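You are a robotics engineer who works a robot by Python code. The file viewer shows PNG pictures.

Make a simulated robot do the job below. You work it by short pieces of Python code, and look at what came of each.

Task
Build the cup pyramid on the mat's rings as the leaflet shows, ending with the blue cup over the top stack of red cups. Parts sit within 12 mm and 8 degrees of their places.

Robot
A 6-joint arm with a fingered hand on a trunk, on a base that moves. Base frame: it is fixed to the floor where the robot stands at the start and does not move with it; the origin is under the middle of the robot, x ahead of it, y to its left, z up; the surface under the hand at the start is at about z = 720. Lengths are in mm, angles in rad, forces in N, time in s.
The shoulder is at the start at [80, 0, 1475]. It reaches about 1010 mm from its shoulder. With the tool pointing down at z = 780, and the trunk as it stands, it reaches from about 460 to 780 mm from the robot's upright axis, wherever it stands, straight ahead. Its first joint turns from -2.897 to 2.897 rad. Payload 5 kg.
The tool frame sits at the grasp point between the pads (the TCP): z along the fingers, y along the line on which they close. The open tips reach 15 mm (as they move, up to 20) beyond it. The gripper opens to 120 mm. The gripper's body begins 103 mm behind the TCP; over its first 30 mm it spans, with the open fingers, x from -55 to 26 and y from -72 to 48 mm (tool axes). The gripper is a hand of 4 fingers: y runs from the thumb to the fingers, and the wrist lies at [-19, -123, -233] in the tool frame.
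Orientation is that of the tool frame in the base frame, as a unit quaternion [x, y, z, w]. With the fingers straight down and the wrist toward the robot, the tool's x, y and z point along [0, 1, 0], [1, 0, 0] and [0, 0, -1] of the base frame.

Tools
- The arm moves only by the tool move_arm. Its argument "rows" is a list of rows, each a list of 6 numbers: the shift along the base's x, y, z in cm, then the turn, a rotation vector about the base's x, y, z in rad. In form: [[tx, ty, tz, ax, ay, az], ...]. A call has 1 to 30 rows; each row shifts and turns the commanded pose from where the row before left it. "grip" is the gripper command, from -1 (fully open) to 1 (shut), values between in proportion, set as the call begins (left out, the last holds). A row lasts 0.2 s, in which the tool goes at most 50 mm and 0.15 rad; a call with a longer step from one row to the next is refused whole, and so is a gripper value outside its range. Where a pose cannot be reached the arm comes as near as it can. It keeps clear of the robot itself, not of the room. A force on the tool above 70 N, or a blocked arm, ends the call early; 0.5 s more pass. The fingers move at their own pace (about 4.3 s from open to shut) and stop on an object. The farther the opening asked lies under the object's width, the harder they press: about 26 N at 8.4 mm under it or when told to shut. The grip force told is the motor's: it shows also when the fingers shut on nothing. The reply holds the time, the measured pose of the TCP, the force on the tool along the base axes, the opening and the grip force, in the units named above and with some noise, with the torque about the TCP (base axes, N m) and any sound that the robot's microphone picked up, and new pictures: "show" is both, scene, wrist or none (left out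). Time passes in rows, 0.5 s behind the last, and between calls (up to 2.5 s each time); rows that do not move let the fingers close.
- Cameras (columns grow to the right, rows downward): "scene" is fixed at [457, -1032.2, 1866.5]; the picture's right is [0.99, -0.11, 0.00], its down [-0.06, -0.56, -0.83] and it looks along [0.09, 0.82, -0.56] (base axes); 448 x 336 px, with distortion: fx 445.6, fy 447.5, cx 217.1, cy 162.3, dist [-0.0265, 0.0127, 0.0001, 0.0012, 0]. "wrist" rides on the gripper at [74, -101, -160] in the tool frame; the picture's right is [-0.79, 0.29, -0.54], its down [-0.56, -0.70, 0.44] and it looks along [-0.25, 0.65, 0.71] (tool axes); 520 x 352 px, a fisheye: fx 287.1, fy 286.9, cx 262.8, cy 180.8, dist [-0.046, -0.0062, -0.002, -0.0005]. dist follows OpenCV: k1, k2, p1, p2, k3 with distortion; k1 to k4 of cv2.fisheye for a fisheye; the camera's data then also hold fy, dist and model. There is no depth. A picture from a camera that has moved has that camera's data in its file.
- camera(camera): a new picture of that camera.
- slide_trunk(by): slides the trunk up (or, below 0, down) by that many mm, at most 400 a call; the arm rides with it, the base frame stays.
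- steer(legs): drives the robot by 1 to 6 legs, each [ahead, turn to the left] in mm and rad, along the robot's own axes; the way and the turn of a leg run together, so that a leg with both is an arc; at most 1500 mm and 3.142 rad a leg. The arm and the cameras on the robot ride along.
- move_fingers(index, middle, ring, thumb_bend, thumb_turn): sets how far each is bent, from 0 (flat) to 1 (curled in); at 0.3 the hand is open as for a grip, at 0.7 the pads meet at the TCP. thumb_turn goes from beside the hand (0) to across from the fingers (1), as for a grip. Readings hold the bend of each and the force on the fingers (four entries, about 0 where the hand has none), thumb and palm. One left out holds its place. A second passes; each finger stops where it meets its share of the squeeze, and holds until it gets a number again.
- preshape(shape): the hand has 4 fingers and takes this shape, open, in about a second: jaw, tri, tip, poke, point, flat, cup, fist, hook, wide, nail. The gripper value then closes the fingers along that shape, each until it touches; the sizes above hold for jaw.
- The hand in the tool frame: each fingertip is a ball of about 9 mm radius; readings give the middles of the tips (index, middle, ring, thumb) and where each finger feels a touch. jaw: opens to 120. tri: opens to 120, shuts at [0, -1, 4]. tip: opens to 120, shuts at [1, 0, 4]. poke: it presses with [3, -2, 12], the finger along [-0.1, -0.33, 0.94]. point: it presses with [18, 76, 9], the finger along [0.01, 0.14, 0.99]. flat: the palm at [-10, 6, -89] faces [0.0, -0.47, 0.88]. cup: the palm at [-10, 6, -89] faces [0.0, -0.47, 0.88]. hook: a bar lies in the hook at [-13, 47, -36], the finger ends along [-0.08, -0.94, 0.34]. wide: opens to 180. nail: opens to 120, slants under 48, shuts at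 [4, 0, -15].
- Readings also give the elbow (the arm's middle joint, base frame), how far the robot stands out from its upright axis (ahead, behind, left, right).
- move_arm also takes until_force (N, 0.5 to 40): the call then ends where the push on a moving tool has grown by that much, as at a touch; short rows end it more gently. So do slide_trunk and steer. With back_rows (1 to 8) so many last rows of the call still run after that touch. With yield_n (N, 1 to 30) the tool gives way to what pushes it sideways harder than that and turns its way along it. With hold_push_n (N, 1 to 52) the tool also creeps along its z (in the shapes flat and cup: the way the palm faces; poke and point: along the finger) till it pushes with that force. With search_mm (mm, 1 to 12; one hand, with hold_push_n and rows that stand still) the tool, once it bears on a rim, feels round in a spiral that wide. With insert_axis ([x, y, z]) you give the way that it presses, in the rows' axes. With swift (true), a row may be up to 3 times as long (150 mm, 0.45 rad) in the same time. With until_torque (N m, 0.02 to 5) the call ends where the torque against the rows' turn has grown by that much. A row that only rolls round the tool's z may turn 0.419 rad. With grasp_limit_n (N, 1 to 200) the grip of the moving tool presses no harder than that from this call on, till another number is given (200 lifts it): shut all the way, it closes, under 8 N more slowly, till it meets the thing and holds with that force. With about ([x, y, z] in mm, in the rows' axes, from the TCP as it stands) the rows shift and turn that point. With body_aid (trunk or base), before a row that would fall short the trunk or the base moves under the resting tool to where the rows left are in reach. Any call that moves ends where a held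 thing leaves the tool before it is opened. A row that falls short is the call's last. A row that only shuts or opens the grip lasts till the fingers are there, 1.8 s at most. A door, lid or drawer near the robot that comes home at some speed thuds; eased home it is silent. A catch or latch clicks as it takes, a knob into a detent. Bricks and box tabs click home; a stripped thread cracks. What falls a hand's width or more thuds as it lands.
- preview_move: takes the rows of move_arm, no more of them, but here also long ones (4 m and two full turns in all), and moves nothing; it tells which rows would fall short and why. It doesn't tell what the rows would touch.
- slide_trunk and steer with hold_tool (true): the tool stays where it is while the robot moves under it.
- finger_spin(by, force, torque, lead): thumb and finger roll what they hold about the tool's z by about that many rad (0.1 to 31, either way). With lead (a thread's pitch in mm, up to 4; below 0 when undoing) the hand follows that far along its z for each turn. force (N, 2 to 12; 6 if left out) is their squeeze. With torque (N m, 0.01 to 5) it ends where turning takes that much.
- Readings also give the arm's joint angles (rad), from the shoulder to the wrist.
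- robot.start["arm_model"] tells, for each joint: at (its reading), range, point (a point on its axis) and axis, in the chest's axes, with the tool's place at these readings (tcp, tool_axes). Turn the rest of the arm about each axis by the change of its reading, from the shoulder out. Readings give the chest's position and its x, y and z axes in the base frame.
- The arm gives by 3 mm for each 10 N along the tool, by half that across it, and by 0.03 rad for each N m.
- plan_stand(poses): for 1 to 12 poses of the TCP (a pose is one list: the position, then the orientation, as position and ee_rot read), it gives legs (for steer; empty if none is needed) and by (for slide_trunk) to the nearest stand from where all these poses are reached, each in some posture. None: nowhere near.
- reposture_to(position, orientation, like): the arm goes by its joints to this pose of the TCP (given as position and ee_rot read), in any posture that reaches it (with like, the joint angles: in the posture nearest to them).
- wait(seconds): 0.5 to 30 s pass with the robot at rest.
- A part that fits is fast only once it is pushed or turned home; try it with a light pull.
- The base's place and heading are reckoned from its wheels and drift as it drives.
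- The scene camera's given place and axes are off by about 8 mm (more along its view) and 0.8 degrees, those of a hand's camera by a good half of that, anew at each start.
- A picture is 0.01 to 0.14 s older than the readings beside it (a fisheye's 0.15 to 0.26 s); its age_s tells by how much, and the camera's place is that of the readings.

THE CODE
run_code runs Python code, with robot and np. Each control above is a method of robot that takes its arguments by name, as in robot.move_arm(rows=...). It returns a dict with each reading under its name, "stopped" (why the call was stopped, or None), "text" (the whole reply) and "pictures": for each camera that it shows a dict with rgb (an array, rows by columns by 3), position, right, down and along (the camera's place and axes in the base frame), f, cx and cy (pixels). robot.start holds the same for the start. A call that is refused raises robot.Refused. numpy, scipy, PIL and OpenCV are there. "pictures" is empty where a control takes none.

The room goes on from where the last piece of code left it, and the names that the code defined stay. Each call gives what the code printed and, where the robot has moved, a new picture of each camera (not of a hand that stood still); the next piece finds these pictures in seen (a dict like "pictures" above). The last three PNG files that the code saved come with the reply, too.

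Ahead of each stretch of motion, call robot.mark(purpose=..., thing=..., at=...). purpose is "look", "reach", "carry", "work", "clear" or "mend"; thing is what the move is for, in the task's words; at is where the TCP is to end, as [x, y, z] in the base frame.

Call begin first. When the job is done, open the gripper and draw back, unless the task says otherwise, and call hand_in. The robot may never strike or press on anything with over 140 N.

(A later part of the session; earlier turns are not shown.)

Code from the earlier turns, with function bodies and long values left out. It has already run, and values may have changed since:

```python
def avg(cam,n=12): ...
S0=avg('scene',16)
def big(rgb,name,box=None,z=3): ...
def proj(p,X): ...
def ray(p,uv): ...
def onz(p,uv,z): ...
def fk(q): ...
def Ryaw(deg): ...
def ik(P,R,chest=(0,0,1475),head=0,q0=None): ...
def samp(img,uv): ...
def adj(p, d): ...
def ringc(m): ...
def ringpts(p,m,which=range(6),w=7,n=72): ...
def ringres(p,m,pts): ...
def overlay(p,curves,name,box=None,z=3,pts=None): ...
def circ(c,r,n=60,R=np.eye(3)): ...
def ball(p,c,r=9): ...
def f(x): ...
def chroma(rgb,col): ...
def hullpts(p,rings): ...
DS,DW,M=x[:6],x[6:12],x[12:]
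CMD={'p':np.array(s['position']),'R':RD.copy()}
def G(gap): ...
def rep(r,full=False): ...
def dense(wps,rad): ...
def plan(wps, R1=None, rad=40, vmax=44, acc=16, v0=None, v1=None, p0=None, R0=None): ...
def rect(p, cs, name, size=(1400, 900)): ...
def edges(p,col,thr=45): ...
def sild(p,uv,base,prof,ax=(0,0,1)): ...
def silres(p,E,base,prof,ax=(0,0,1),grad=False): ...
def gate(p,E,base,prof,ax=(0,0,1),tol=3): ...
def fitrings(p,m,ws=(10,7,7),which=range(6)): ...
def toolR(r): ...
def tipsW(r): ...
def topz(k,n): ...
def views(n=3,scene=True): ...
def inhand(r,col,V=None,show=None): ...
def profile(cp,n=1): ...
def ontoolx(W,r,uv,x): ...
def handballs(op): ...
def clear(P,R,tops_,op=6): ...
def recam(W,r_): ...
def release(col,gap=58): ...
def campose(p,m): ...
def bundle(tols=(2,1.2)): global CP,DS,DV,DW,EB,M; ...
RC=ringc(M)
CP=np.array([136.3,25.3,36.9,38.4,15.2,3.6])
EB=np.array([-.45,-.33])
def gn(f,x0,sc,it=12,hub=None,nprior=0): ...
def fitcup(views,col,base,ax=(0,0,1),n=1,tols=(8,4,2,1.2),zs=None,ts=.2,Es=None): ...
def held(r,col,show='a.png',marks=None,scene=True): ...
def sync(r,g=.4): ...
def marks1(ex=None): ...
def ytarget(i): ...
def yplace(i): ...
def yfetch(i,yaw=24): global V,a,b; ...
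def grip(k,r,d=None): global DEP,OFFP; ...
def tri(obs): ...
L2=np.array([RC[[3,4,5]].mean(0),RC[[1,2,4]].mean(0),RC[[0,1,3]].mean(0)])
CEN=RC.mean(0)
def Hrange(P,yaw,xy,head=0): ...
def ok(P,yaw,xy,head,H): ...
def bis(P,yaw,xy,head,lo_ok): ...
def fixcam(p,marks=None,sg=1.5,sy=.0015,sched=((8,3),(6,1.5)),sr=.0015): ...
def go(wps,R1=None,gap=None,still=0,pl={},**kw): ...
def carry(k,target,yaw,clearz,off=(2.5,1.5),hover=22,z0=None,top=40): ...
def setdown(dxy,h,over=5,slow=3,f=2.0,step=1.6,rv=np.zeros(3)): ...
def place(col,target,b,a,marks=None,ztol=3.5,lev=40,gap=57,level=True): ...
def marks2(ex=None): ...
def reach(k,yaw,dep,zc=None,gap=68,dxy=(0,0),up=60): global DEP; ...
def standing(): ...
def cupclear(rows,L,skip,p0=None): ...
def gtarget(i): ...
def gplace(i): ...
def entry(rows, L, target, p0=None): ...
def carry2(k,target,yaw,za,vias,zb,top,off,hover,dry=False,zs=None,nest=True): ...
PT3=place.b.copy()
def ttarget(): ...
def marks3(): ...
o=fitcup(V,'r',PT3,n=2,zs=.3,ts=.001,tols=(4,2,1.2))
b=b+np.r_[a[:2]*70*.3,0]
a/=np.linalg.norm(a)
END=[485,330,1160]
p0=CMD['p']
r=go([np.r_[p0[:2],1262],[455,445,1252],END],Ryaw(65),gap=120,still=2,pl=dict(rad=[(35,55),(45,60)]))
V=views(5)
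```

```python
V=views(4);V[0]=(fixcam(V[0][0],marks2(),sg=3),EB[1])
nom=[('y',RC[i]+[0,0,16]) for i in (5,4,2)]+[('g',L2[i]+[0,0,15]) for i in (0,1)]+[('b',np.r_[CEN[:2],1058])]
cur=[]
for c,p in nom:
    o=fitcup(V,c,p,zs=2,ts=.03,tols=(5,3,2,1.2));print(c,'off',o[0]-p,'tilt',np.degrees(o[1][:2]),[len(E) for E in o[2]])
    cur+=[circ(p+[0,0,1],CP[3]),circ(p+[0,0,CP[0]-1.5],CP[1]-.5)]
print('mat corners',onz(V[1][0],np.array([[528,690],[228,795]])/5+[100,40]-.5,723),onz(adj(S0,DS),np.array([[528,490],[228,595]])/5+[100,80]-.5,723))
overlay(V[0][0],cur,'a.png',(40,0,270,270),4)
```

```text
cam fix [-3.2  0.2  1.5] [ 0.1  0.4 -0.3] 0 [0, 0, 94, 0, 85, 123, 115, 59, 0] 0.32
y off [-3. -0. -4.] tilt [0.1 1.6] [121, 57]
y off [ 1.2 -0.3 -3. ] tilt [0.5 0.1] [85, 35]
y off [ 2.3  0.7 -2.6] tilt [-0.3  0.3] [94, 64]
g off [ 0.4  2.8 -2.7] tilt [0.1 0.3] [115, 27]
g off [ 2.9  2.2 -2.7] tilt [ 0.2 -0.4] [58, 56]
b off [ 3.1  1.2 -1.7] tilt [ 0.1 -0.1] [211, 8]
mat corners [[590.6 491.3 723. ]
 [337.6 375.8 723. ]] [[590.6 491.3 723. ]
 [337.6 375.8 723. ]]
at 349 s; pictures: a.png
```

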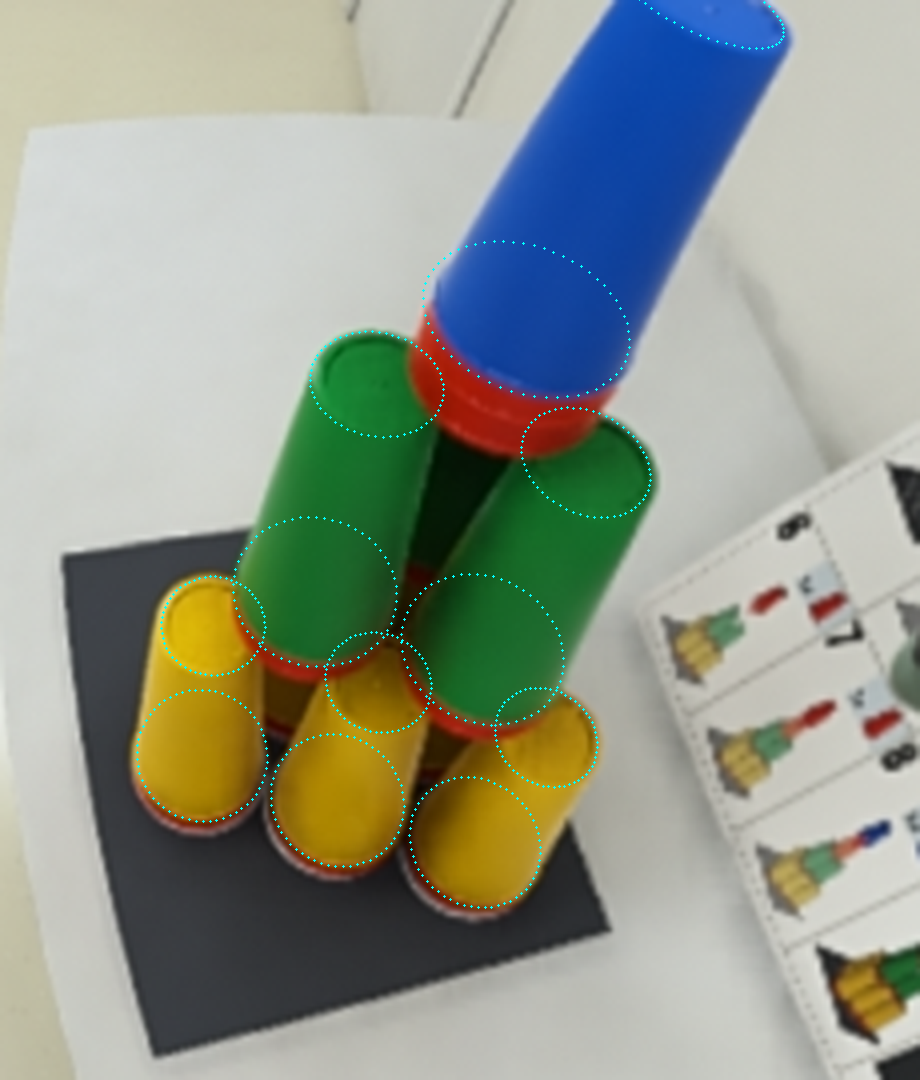

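Request:
hand_in()

```text
Handed in.
```

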